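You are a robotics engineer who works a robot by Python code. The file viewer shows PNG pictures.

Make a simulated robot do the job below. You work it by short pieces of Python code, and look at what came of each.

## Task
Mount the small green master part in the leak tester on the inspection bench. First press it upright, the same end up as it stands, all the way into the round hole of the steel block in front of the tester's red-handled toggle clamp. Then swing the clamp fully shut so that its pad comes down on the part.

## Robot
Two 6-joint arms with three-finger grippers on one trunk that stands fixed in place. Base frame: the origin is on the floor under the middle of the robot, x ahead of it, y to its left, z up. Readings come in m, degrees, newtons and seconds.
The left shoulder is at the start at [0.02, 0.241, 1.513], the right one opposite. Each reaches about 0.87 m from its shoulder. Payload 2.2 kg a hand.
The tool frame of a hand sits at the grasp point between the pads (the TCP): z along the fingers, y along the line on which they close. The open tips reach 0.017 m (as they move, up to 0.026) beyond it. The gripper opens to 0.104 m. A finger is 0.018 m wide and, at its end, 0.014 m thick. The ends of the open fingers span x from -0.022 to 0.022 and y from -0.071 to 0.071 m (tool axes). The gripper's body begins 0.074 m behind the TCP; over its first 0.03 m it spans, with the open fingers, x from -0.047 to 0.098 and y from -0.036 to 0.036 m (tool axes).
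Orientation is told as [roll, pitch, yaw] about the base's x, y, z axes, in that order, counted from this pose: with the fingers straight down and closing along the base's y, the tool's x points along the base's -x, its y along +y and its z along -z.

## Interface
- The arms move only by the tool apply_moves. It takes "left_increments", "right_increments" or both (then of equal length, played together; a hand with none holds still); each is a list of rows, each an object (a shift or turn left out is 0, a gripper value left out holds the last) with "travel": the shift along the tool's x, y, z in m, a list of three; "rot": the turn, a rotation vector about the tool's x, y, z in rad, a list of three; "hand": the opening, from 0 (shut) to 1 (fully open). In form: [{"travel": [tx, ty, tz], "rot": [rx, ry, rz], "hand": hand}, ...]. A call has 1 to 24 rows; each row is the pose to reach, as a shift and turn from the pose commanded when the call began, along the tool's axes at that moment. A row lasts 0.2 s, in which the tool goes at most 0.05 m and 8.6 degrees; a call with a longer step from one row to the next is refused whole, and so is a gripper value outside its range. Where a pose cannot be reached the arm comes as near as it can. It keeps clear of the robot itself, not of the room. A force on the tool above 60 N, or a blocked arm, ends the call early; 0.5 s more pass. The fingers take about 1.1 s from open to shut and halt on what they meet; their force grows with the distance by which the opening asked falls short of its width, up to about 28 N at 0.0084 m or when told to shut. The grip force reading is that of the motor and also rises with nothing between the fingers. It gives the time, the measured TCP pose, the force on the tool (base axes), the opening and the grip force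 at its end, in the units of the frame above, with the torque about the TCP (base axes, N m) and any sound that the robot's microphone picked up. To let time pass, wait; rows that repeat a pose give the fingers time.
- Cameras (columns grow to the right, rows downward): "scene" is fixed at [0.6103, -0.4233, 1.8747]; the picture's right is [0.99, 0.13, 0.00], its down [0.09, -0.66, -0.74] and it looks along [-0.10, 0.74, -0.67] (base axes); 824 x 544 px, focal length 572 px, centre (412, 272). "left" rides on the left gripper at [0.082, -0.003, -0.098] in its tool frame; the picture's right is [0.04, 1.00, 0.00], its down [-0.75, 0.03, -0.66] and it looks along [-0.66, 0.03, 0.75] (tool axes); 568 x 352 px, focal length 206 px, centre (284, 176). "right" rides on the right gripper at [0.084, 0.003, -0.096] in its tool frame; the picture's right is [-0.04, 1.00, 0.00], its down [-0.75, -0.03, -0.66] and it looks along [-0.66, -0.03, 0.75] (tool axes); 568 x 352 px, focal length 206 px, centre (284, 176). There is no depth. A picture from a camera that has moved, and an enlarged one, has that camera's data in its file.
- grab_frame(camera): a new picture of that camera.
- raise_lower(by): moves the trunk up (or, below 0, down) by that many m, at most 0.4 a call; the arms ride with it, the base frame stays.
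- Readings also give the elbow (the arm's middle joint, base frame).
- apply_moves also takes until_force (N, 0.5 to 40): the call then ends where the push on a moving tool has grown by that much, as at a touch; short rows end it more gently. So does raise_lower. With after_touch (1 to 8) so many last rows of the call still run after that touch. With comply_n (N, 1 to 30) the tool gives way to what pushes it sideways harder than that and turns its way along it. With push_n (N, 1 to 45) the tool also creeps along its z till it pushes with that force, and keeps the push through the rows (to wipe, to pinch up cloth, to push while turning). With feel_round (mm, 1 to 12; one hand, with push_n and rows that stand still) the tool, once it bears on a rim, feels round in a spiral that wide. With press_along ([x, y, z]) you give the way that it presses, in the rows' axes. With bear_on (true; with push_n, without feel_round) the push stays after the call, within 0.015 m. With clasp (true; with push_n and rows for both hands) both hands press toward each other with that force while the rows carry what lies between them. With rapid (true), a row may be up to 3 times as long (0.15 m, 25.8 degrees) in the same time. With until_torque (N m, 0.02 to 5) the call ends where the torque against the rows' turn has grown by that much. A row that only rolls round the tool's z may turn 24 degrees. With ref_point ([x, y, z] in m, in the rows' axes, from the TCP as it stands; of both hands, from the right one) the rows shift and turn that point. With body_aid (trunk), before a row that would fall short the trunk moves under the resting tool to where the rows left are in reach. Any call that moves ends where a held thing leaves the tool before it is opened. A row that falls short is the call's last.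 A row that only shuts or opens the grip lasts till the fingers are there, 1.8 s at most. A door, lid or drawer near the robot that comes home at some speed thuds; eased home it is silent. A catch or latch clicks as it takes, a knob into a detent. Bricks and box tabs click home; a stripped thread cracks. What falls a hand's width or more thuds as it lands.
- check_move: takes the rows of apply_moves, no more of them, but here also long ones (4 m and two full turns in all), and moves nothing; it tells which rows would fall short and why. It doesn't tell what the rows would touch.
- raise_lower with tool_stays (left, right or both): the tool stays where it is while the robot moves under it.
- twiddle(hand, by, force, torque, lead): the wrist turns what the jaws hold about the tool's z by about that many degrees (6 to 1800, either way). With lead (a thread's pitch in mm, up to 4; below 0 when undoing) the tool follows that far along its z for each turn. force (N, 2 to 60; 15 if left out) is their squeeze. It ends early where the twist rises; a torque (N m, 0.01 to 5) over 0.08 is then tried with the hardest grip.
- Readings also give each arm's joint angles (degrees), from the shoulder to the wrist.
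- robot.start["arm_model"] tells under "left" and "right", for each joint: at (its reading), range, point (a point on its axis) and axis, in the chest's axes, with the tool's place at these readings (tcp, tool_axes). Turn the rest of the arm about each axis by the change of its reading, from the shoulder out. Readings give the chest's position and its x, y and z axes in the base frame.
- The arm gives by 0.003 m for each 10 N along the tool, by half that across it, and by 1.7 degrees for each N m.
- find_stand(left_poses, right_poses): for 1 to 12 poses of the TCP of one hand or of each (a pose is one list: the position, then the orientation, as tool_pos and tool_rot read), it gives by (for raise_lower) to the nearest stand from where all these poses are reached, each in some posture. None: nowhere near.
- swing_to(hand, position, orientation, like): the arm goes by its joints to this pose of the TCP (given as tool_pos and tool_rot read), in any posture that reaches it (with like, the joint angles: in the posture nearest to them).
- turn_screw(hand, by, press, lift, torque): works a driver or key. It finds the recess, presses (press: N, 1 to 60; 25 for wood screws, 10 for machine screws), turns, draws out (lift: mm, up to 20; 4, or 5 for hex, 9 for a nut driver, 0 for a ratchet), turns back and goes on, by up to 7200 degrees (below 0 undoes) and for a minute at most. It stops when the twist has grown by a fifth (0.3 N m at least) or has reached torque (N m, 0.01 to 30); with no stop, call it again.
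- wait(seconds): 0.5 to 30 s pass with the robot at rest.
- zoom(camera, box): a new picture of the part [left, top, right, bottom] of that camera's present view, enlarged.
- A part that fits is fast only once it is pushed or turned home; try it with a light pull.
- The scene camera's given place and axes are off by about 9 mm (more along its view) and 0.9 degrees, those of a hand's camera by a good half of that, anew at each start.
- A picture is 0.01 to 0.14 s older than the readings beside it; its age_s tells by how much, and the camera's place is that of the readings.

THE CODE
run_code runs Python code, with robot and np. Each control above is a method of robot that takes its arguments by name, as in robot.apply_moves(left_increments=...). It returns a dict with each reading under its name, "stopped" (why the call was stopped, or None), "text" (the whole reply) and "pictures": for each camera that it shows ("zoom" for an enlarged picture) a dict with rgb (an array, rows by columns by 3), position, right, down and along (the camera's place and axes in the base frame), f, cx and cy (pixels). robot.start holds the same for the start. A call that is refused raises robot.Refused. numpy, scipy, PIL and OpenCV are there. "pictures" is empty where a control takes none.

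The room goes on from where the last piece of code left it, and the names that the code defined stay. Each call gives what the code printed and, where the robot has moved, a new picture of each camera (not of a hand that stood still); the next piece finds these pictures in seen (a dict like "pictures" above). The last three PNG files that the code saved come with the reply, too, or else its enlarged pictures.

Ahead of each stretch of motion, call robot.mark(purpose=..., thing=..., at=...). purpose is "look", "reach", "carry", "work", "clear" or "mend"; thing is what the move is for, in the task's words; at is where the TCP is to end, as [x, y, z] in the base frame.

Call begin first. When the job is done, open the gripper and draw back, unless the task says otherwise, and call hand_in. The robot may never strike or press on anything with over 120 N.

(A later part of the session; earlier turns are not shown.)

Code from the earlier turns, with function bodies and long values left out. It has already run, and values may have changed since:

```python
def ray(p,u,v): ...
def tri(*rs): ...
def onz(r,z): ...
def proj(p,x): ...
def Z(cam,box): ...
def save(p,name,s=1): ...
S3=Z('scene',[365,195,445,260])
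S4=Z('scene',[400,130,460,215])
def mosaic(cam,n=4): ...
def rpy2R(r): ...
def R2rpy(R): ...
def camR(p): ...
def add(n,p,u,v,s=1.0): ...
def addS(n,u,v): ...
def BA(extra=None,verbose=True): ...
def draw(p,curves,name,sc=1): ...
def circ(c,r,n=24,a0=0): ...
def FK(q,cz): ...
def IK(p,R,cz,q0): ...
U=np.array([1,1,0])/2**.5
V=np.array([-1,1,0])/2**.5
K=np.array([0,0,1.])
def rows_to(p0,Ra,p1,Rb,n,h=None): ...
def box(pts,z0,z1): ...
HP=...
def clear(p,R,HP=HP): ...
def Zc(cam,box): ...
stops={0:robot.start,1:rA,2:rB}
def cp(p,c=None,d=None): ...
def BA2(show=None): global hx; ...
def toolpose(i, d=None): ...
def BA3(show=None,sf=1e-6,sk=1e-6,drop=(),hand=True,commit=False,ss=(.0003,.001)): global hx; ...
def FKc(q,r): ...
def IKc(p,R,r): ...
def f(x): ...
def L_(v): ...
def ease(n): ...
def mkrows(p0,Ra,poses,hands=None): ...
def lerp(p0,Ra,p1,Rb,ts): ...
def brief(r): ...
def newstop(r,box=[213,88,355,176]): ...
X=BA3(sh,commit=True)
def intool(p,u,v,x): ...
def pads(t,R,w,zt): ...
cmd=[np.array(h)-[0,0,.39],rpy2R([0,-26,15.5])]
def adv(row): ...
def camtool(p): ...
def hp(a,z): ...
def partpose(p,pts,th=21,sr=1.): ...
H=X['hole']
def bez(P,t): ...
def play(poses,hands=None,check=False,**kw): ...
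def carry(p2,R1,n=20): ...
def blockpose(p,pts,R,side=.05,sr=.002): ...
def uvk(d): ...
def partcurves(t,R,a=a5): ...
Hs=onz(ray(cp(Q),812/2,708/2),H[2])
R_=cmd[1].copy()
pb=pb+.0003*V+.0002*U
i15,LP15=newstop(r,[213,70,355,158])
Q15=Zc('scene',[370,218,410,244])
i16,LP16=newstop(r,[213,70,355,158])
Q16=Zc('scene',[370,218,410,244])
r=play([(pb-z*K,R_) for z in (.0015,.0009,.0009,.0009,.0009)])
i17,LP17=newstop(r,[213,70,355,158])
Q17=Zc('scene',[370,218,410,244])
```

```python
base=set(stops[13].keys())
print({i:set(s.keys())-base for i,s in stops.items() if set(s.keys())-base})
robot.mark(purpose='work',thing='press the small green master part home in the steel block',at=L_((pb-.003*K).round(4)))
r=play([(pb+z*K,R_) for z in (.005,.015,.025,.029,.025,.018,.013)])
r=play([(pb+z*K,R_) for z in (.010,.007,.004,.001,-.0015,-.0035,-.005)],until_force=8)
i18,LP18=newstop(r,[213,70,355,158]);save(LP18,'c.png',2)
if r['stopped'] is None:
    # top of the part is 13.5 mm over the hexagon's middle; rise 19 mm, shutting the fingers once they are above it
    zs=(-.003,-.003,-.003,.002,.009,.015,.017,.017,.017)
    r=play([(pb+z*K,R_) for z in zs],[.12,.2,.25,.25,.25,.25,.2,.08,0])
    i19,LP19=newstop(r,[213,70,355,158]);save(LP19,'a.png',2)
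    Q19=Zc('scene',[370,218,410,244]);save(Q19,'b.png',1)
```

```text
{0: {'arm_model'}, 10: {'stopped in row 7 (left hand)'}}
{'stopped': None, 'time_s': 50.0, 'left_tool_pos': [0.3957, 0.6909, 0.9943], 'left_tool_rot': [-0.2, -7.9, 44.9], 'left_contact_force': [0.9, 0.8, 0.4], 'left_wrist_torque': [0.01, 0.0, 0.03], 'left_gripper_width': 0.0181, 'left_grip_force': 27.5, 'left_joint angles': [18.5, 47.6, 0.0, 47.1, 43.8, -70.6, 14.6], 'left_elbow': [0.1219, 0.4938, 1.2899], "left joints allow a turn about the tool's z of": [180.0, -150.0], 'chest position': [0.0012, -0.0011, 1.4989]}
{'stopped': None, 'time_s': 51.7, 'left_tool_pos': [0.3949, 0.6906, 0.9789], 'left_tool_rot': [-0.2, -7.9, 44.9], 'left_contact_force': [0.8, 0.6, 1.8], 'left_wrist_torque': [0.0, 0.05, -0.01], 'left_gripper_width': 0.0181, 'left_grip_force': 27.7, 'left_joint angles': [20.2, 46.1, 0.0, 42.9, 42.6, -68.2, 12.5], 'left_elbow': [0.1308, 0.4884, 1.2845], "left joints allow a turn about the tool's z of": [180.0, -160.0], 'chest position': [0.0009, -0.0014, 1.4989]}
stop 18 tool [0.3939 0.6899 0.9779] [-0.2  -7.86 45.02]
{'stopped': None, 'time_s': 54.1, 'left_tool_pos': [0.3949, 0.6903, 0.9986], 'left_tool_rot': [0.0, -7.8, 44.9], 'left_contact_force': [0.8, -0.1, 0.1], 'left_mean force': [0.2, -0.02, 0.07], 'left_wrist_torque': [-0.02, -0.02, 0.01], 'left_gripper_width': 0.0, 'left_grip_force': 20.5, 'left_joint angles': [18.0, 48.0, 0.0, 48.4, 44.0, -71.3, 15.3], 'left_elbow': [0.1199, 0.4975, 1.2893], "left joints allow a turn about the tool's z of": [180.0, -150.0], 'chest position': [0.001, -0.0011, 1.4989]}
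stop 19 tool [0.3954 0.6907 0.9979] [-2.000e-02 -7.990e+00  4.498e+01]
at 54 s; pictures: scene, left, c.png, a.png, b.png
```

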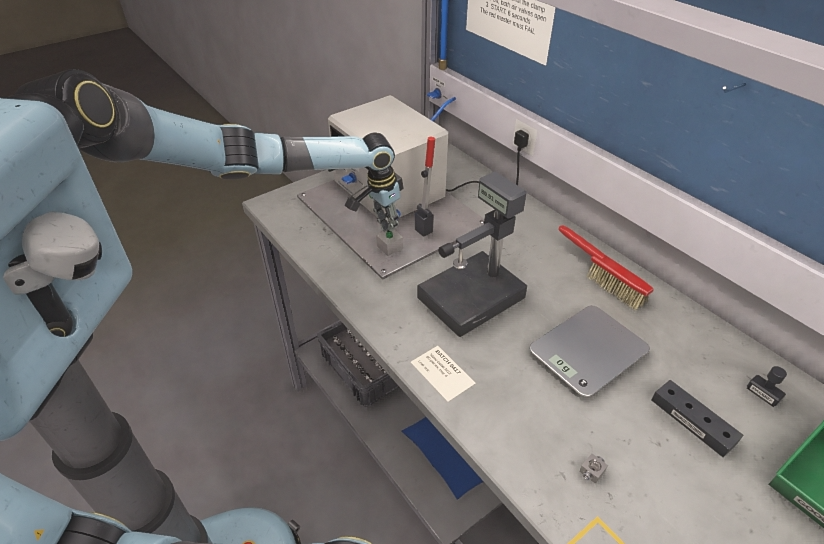

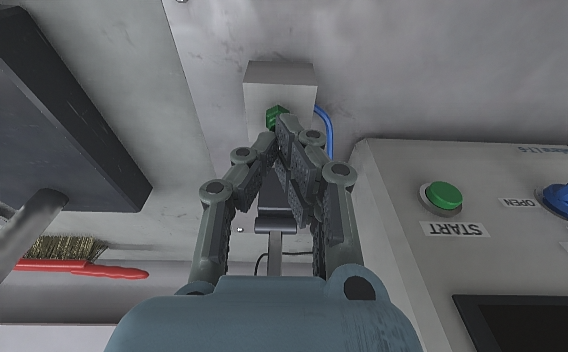

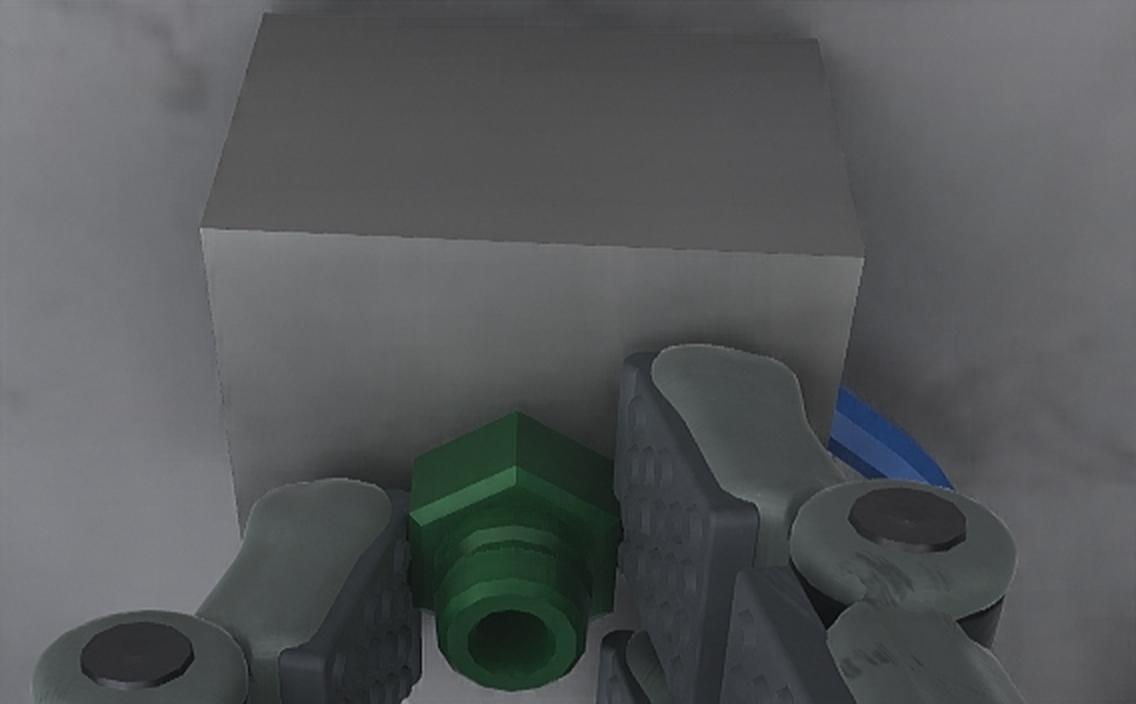

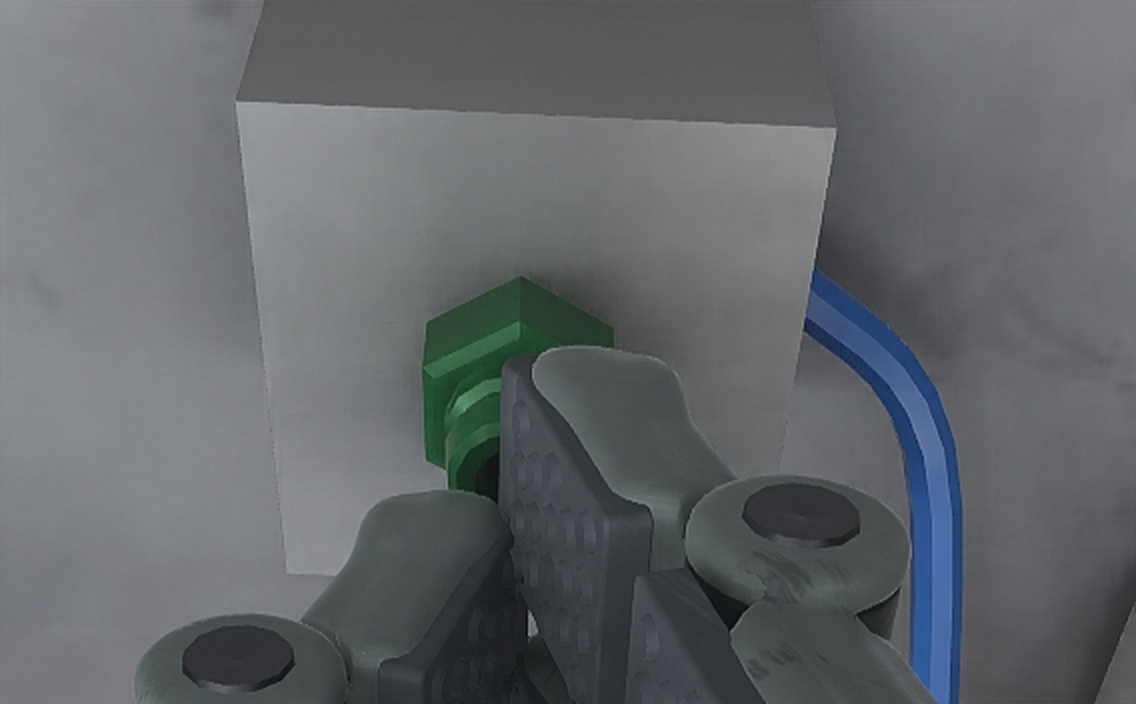

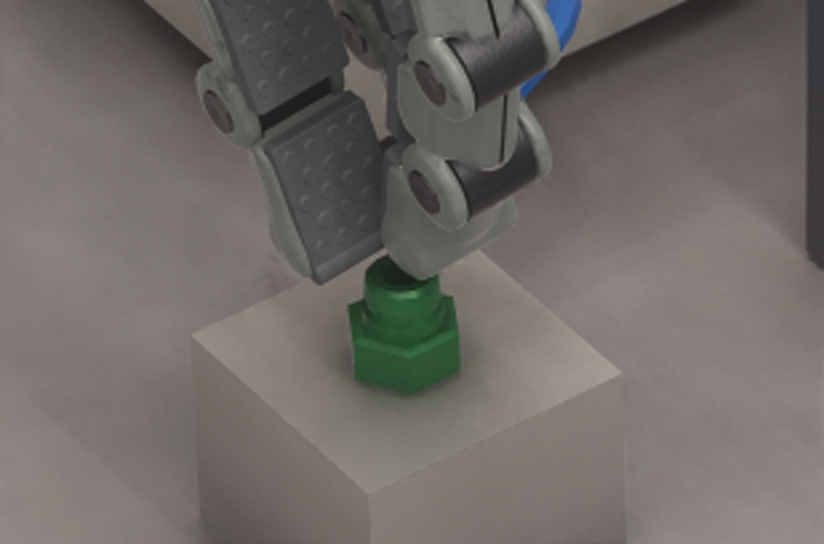

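```python
robot.mark(purpose='work',thing='press the small green master part home in the steel block',at=L_((pb+.0117*K).round(4)))
r=play([(pb-.0005*U+z*K,R_) for z in (.014,.011,.008,.005,.002,-.001,-.004,-.004,-.004)],until_force=34);print(r['text'][-300:])
i20,LP20=newstop(r,[213,70,355,158]);save(LP20,'a.png',2)
Q20=Zc('scene',[370,218,410,244]);save(Q20,'b.png',1)
LC=Zc('left',[213,190,355,278]);LC['stop']=i20;save(LC,'c.png',2)
```

```text
{'stopped': None, 'time_s': 56.1, 'left_tool_pos': [0.394, 0.6913, 0.9939], 'left_tool_rot': [-0.2, -8.1, 44.9], 'left_contact_force': [-5.6, -0.9, 30.1], 'left_mean force': [-5.07, -0.54, 29.79], 'left_wrist_torque': [-0.29, 0.13, -0.04], 'left_gripper_width': 0.0, 'left_grip_force': 20.7, 'left_joint angles': [19.9, 47.1, 0.0, 44.7, 43.1, -69.8, 13.1], 'left_elbow': [0.1275, 0.491, 1.2903], "left joints allow a turn about the tool's z of": [180.0, -160.0], 'chest position': [-0.0016, -0.0021, 1.4992]}
 80.6, 0.0, -112.2, 0.0]
right_elbow: [0.2064, -0.2419, 1.2117]
left joints allow a turn about the tool's z of: [180.0, -160.0]
trunk travel left (down, up): [-0.692, 0.05]
chest position: [-0.0016, -0.0021, 1.4992]
chest axes: [[1.0, 0.0003, 0.0011], [-0.0003, 1.0, 0.0025], [-0.0011, -0.0025, 1.0]]
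stop 20 tool [0.3936 0.6914 0.9922] [-0.1  -8.04 44.9 ]
at 56 s; pictures: scene, left, a.png, b.png, c.png
```

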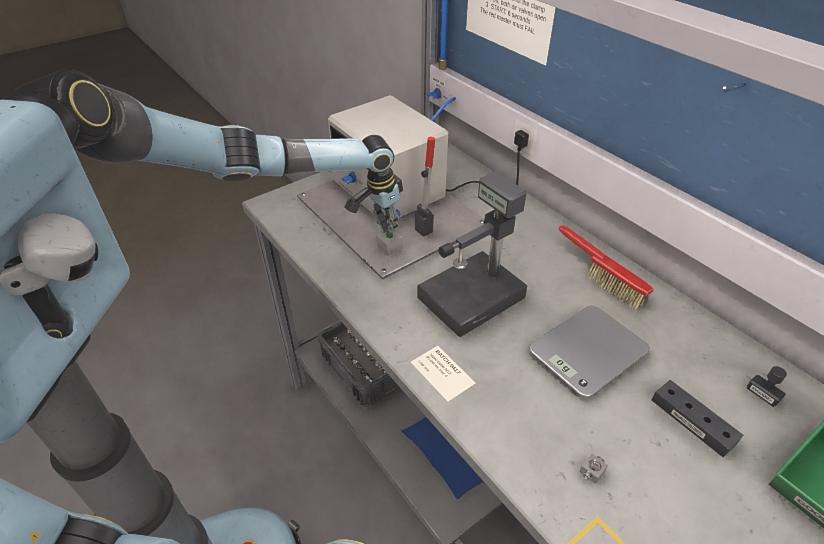

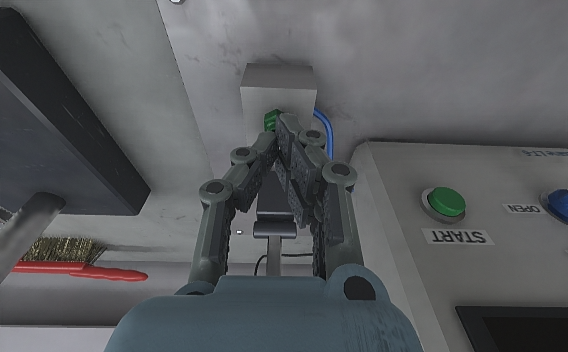

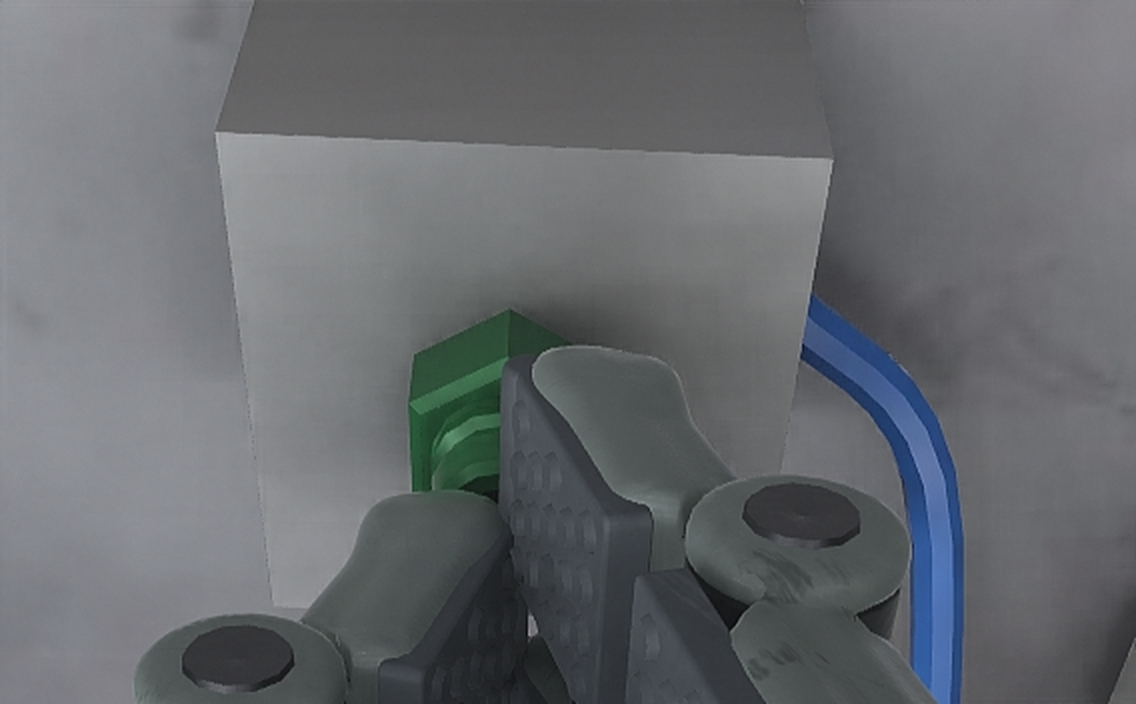

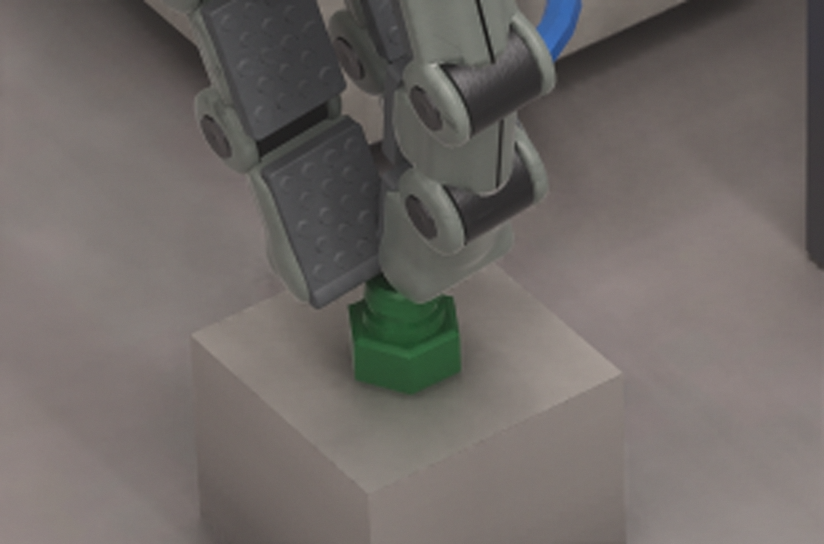

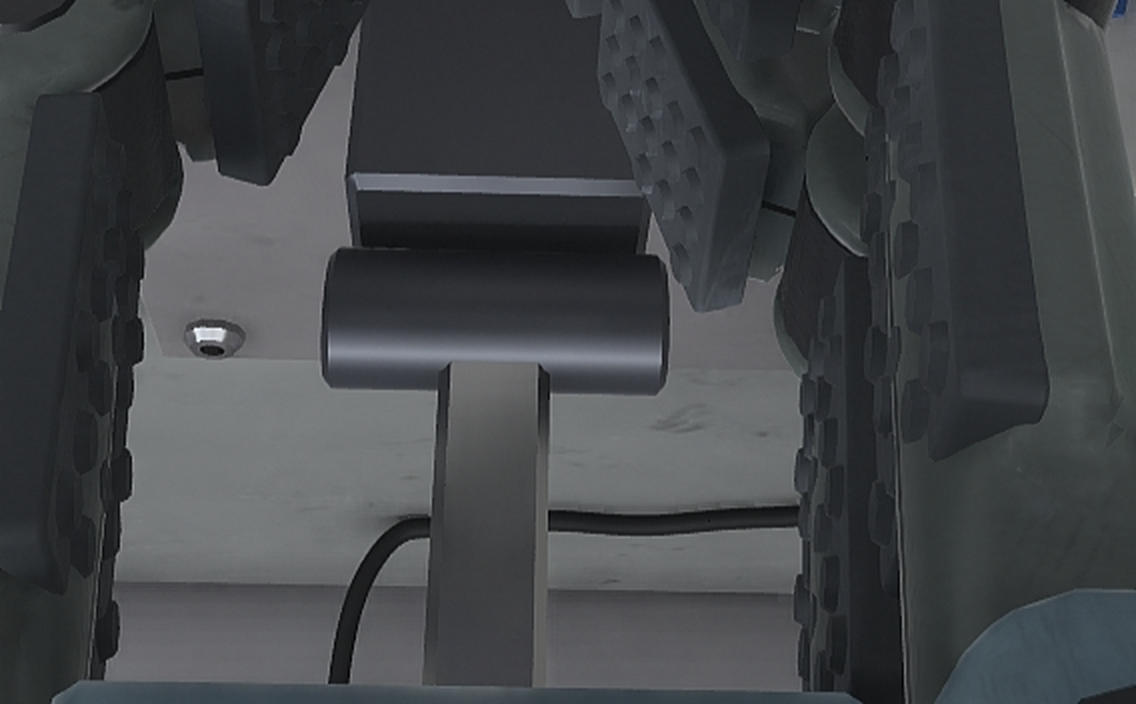

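```python
def onv(r_,v,O):
    o,d=r_;return o+d*((v-(o-O)@V)/(d@V))
for n,p,uv,v in [('pivot',S3,(614,160),-.022),('pad face',S4,(373,283),0),('red start',S4,(405,231),0),('handle top',S4,(422,54),0)]:
    print(n,uvk(onv(ray(cp(p),*uv),v,Hs)-Hs))
t,R=toolpose(20);ht=blockpose(LP20,dict(b3=(215,131),b4=(833,159),b2=(273,605)),R,sr=.001)
tt=Hs-R@ht;o,d=ray(camtool(LC),495/2,320/2)
print(uvk(tri((tt+R@o,R@d),ray(cp(S3),572,128))[0]-Hs))
print('tri',uvk(X['htop']-H),uvk(np.array([0.48472529,0.75573374,0.9828898])-H))
print('handle dia',49/S4['f']*((X['htop']-cp(S4)['position'])@cp(S4)['along']))
# hole in the commanded frame (from the free-air stop 14)
Hc=(pb-.0003*V-.0002*U+.0025*K)+R_@np.array([.0069,.0009,.0306]);print('hole cmd',Hc,H)
```

```text
pivot [111.3  -22.    33.35]
pad face [109.28   0.   144.88]
red start [124.66  -0.   162.55]
handle top [130.91  -0.   237.31]
hole in tool [ 7.870e+00 -2.000e-02  3.942e+01] [-0.    0.01  0.01] [ 0.2 -0.  -0.1 -0.1 -0.2  0.2 -0.   0.1  0. ]
[1.119e+02 4.000e-02 3.217e+01]
tri [131.4    0.31 237.44] [113.21 -19.63  30.97]
handle dia 0.018329860987549223
hole cmd [0.39242862 0.68973689 0.95247036] [0.39079834 0.68956162 0.95191693]
at 56 s; pictures: none, as the robot has not moved
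```

```python
Pv=Hc+.1117*U+.032*K;rg=.18;tip=np.array([0,0,.021])
def arc(a,th=None):
    th=np.interp(a,[0,40,60,95.4],[17,15.5,15.5,18]) if th is None else th
    R=rpy2R([0,-th,45]);return Pv+rg*(-U*np.cos(np.radians(a))+K*np.sin(np.radians(a)))-R@tip,R
q=stops[20]['left_joint angles']
pE,RE=arc(95.4);ps=cmd[0]+.02*K;ts=ease(11)
poses=[(cmd[0]+.009*K,R_),(ps,R_)]+[(bez([ps,ps+.09*K,pE-.085*U-.02*K,pE],t),R) for t,(_,R) in zip(ts,lerp(ps,R_,pE,RE,ts**1.5))]
hands=[0,0]+list(np.minimum(.45,.09*np.arange(1,12)))
HPb=HP[12:]
for p,R in poses:
    q,e=IK(p,R,1.499,q);print(uvk(p-Hc).round(0),q.round(0),round(e,1),clear(p,R,HPb))
for a in (85,70,55,45,35,20,0,-4):
    q,e=IK(*arc(a),1.499,q);print(a,q.round(0),round(e,1))
ck=play(poses,hands,check=True);print(ck)
print(play(poses[1::2]+[poses[-1]]+[arc(a) for a in np.linspace(88,-3,14)],check=True))
if ck.startswith('every'):
    robot.mark(purpose='reach',thing='red handle of the toggle clamp',at=L_(pE.round(4)))
    r=play(poses,hands)
    i21,LP21=newstop(r,[193,90,375,203]);save(LP21,'a.png',2)
    Q21=Zc('scene',[370,105,480,178]);save(Q21,'b.png',2)
    save(Zc('scene',[370,218,410,244]),'c.png')
```

```text
[ 2. -0. 34.] [ 20.  47.   0.  44.  43. -69.  13.] 0.0 {'head': 0.174, 'garm': 0.197, 'tester': 0.037, 'lever': 0.056}
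[ 2. -0. 45.] [ 18.  48.   0.  47.  44. -71.  15.] 0.0 {'head': 0.174, 'garm': 0.197, 'tester': 0.037, 'lever': 0.056}
[ 3. -0. 60.] [ 17.  49.   0.  51.  45. -73.  17.] 0.0 {'head': 0.175, 'garm': 0.197, 'tester': 0.037, 'lever': 0.055}
[ 4. -0. 80.] [ 15.  52.   0.  55.  47. -75.  19.] 0.0 {'head': 0.177, 'garm': 0.197, 'tester': 0.037, 'lever': 0.054}
[  8.  -0. 104.] [ 15.  54.   0.  58.  49. -77.  20.] 0.0 {'head': 0.176, 'garm': 0.197, 'tester': 0.037, 'lever': 0.052}
[ 14.  -0. 128.] [ 15.  56.   0.  61.  50. -78.  22.] 0.0 {'head': 0.175, 'garm': 0.199, 'tester': 0.044, 'lever': 0.047}
[ 24.  -0. 153.] [ 16.  57.   0.  62.  50. -80.  22.] 0.0 {'head': 0.174, 'garm': 0.203, 'tester': 0.061, 'lever': 0.039}
[ 37.  -0. 175.] [ 19.  58.   0.  61.  49. -81.  21.] 0.0 {'head': 0.172, 'garm': 0.209, 'tester': 0.071, 'lever': 0.034}
[ 53.  -0. 194.] [ 24.  58.   0.  58.  47. -82.  19.] 0.0 {'head': 0.173, 'garm': 0.211, 'tester': 0.082, 'lever': 0.042}
[ 72.  -0. 209.] [ 30.  56.   0.  54.  43. -83.  15.] 0.0 {'head': 0.176, 'garm': 0.214, 'tester': 0.094, 'lever': 0.055}
[ 91.  -0. 220.] [ 37.  55.   0.  48.  38. -82.  11.] 0.0 {'head': 0.178, 'garm': 0.216, 'tester': 0.101, 'lever': 0.066}
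[108.  -0. 227.] [ 44.  53.   0.  40.  33. -80.   7.] 0.0 {'head': 0.177, 'garm': 0.218, 'tester': 0.096, 'lever': 0.063}
[122.  -0. 231.] [ 50.  51.   0.  32.  29. -77.   4.] 0.0 {'head': 0.176, 'garm': 0.219, 'tester': 0.092, 'lever': 0.059}
85 [ 35.  56.   0.  51.  40. -82.  13.] 0.0
70 [ 17.  63.   0.  68.  52. -81.  25.] 0.0
55 [ -0.  71.   0.  79.  62. -74.  36.] 0.0
45 [-10.  75.   0.  84.  66. -66.  42.] 0.0
35 [-17.  77.   0.  87.  66. -61.  47.] 0.0
20 [-19.  72.   0.  88.  59. -59.  49.] 0.0
0 [-15.  59.   0.  83.  48. -59.  44.] 0.0
-4 [-13.  56.   0.  81.  47. -59.  42.] 0.0
every row is in reach
every row is in reach
{'stopped': None, 'time_s': 59.3, 'left_tool_pos': [0.4779, 0.7749, 1.1847], 'left_tool_rot': [-0.1, -17.6, 44.7], 'left_contact_force': [0.2, -0.3, -0.7], 'left_wrist_torque': [0.02, 0.02, -0.02], 'left_gripper_width': 0.0472, 'left_grip_force': 0.0, 'left_joint angles': [49.7, 51.6, 0.0, 33.8, 29.4, -77.6, 4.0], 'left_elbow': [0.2, 0.5097, 1.3847], "left joints allow a turn about the tool's z of": [170.0, -160.0], 'chest position': [0.0004, 0.0002, 1.4999]}
stop 21 tool [0.4792 0.7756 1.1842] [ -0.21 -17.53  44.87]
at 59 s; pictures: scene, left, a.png, b.png, c.png
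```

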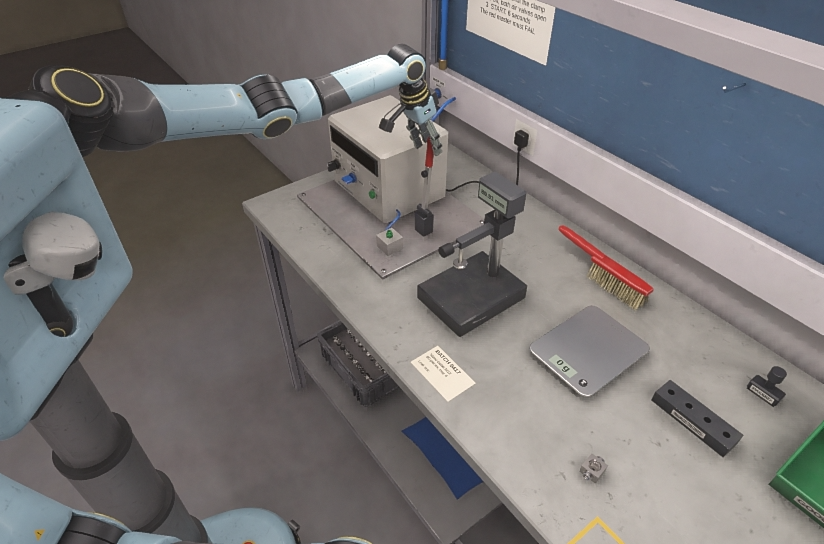

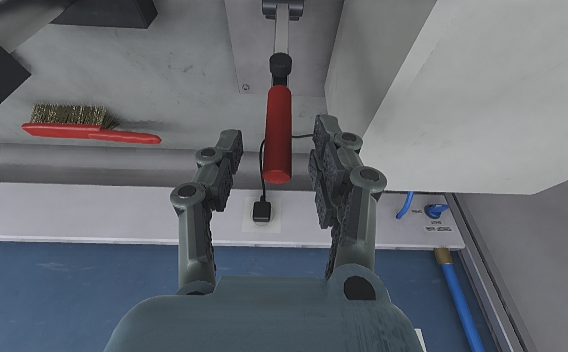

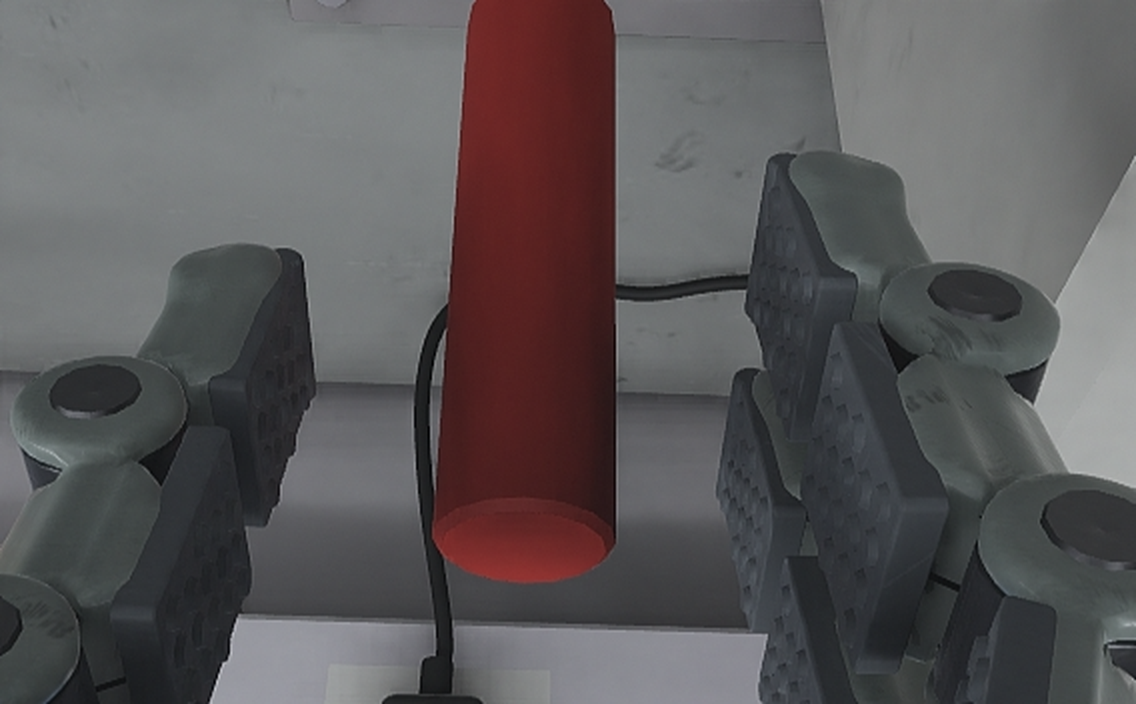

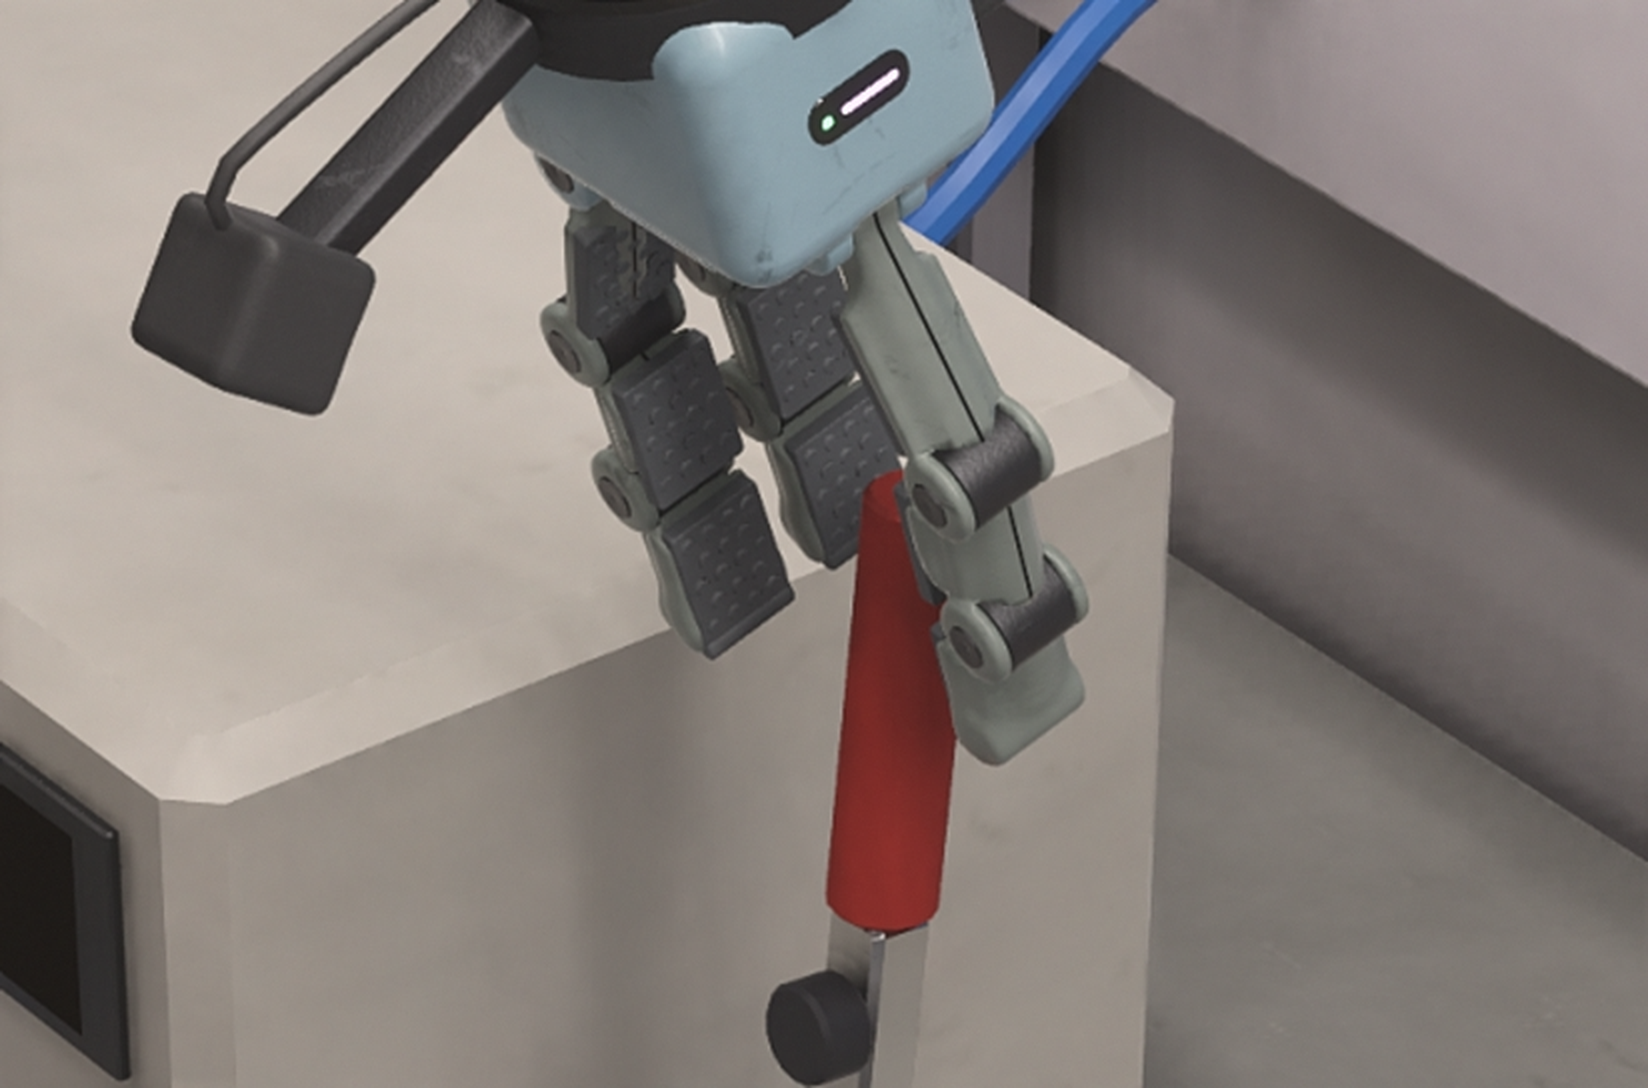

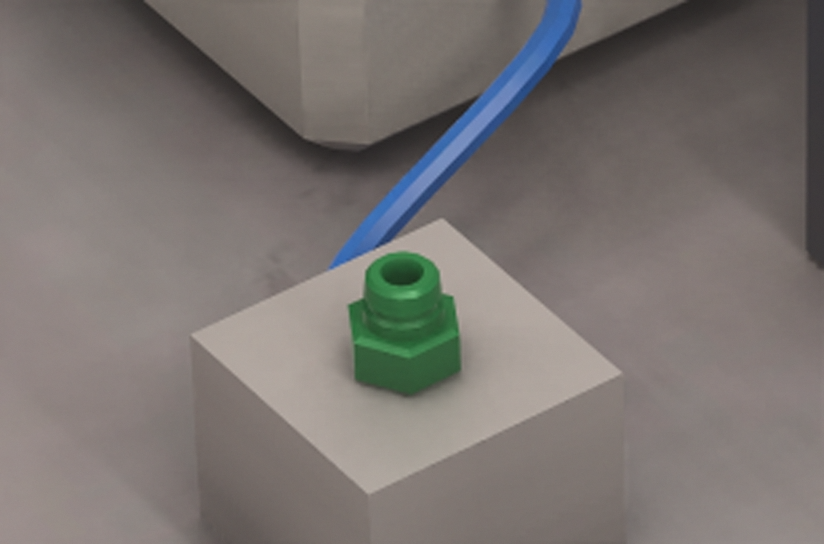

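```python
Pv=Pv+.0005*V
r=play([arc(95.4)]*4,[.33,.23,.17,.135])
robot.mark(purpose='work',thing='swing the red-handled toggle clamp shut',at=L_(arc(0)[0].round(4)))
r=play([arc(a) for a in (93,89,84,78,72,66,60)])
i22,LP22=newstop(r,[193,70,375,183]);save(LP22,'a.png',2)
save(Zc('scene',[330,120,490,260]),'b.png',2)
```

```text
{'stopped': None, 'time_s': 61.1, 'left_tool_pos': [0.4777, 0.775, 1.1843], 'left_tool_rot': [0.0, -18.4, 45.1], 'left_contact_force': [1.3, 0.3, 1.0], 'left_mean force': [1.2, 0.15, 0.84], 'left_wrist_torque': [-0.01, -0.03, -0.02], 'left_gripper_width': 0.019, 'left_grip_force': 15.9, 'left_joint angles': [47.9, 52.0, 0.0, 35.9, 30.4, -77.4, 5.3], 'left_elbow': [0.1983, 0.5119, 1.3764], "left joints allow a turn about the tool's z of": [170.0, -160.0], 'chest position': [0.0009, -0.0001, 1.4999]}
{'stopped': None, 'time_s': 63.0, 'left_tool_pos': [0.4028, 0.6991, 1.1614], 'left_tool_rot': [-0.3, -15.5, 45.0], 'left_contact_force': [-0.5, -2.9, 1.2], 'left_wrist_torque': [0.02, -0.02, -0.02], 'left_gripper_width': 0.019, 'left_grip_force': 16.5, 'left_joint angles': [4.0, 69.5, 0.0, 76.4, 60.9, -75.9, 33.4], 'left_elbow': [0.0608, 0.5646, 1.3808], "left joints allow a turn about the tool's z of": [200.0, -140.0], 'chest position': [0.0001, -0.0001, 1.5003]}
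stop 22 tool [0.4039 0.6989 1.1609] [ -0.24 -15.54  45.1 ]
at 63 s; pictures: scene, left, a.png, b.png
```

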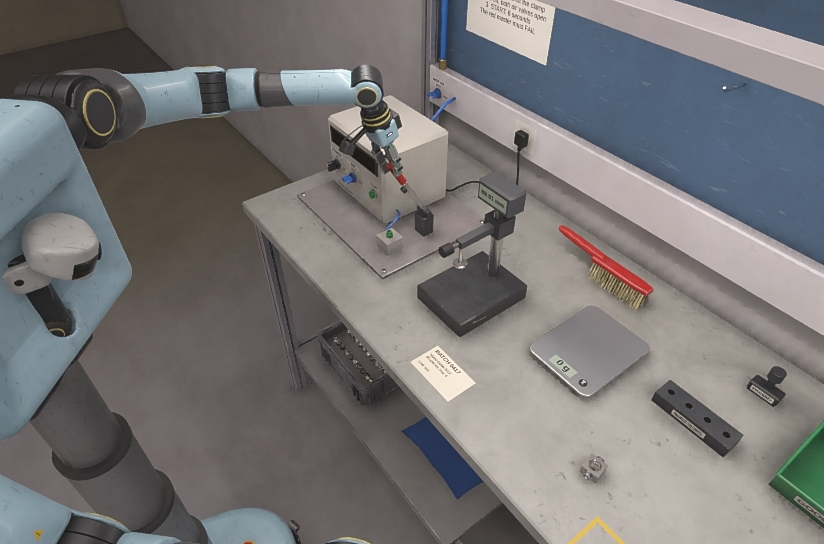

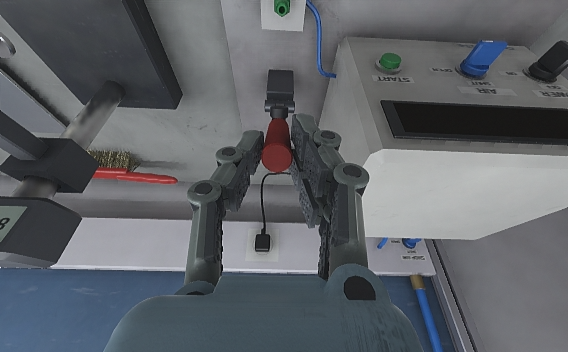

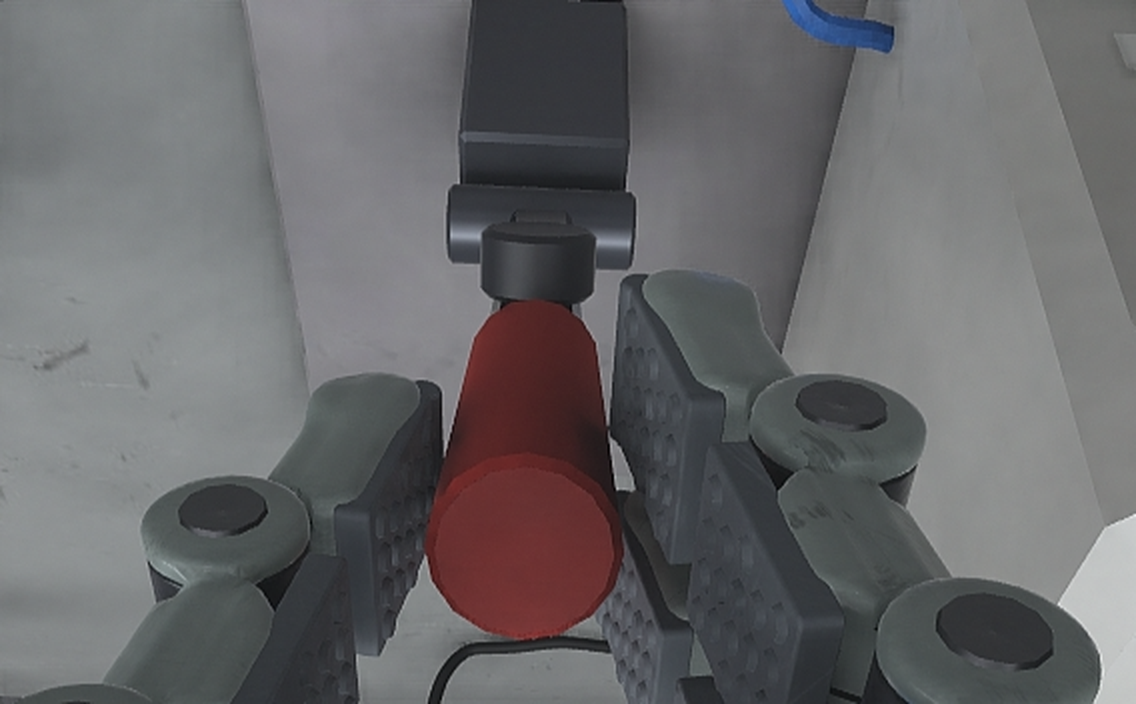

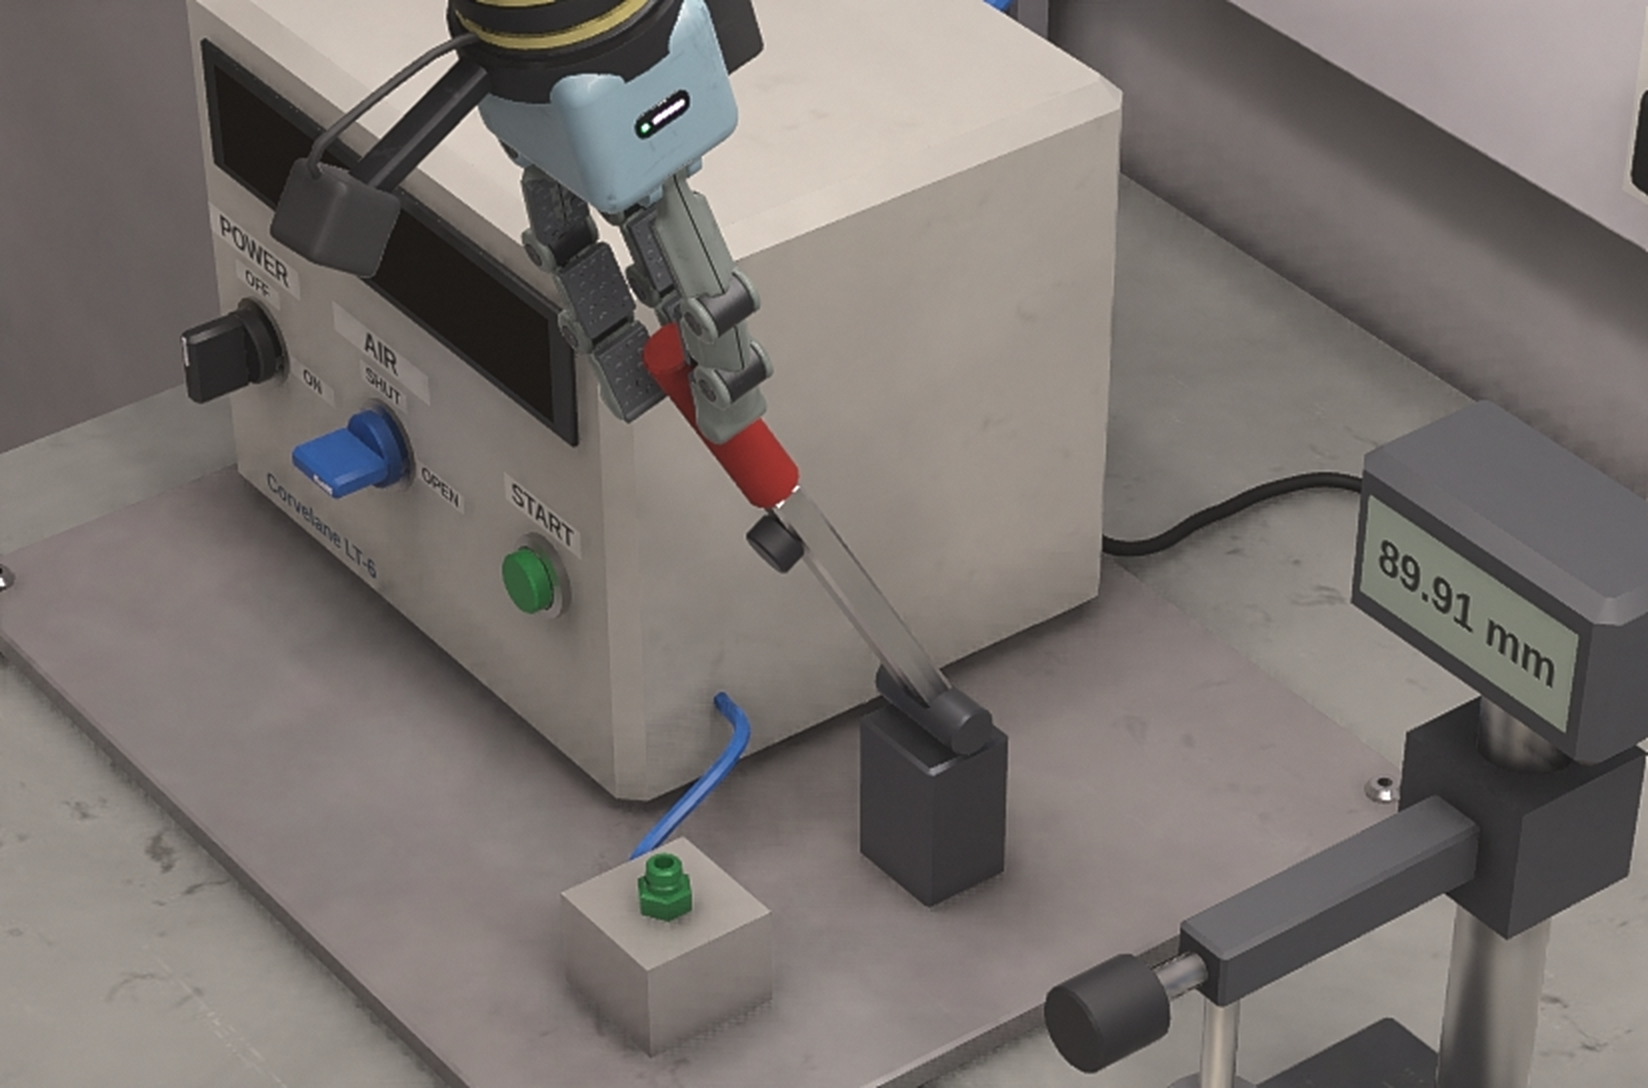

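```python
Pv=Pv-.0003*V
r=play([arc(a) for a in (56,50,44,38,32,26,21,16,13,11)]);print(r['text'][-200:])
i23,LP23=newstop(r,[193,70,375,183]);save(LP23,'a.png',2)
Q23=Zc('scene',[330,185,450,265]);save(Q23,'b.png',2)
```

```text
{'stopped': None, 'time_s': 65.3, 'left_tool_pos': [0.3404, 0.637, 1.0401], 'left_tool_rot': [0.0, -16.7, 45.2], 'left_contact_force': [-2.4, -4.0, 1.4], 'left_wrist_torque': [-0.06, -0.06, -0.01], 'left_gripper_width': 0.0197, 'left_grip_force': 17.3, 'left_joint angles': [-19.1, 66.8, 0.0, 88.0, 54.2, -58.4, 49.0], 'left_elbow': [0.0061, 0.5584, 1.3638], "left joints allow a turn about the tool's z of": [220.0, -120.0], 'chest position': [-0.001, -0.0003, 1.4993]}
tool's z of: [220.0, -120.0]
trunk travel left (down, up): [-0.692, 0.05]
chest position: [-0.001, -0.0003, 1.4993]
chest axes: [[1.0, -0.0001, -0.0006], [0.0001, 1.0, 0.0006], [0.0006, -0.0006, 1.0]]
stop 23 tool [0.3407 0.638  1.0398] [ -0.15 -16.75  45.18]
at 65 s; pictures: scene, left, a.png, b.png
```

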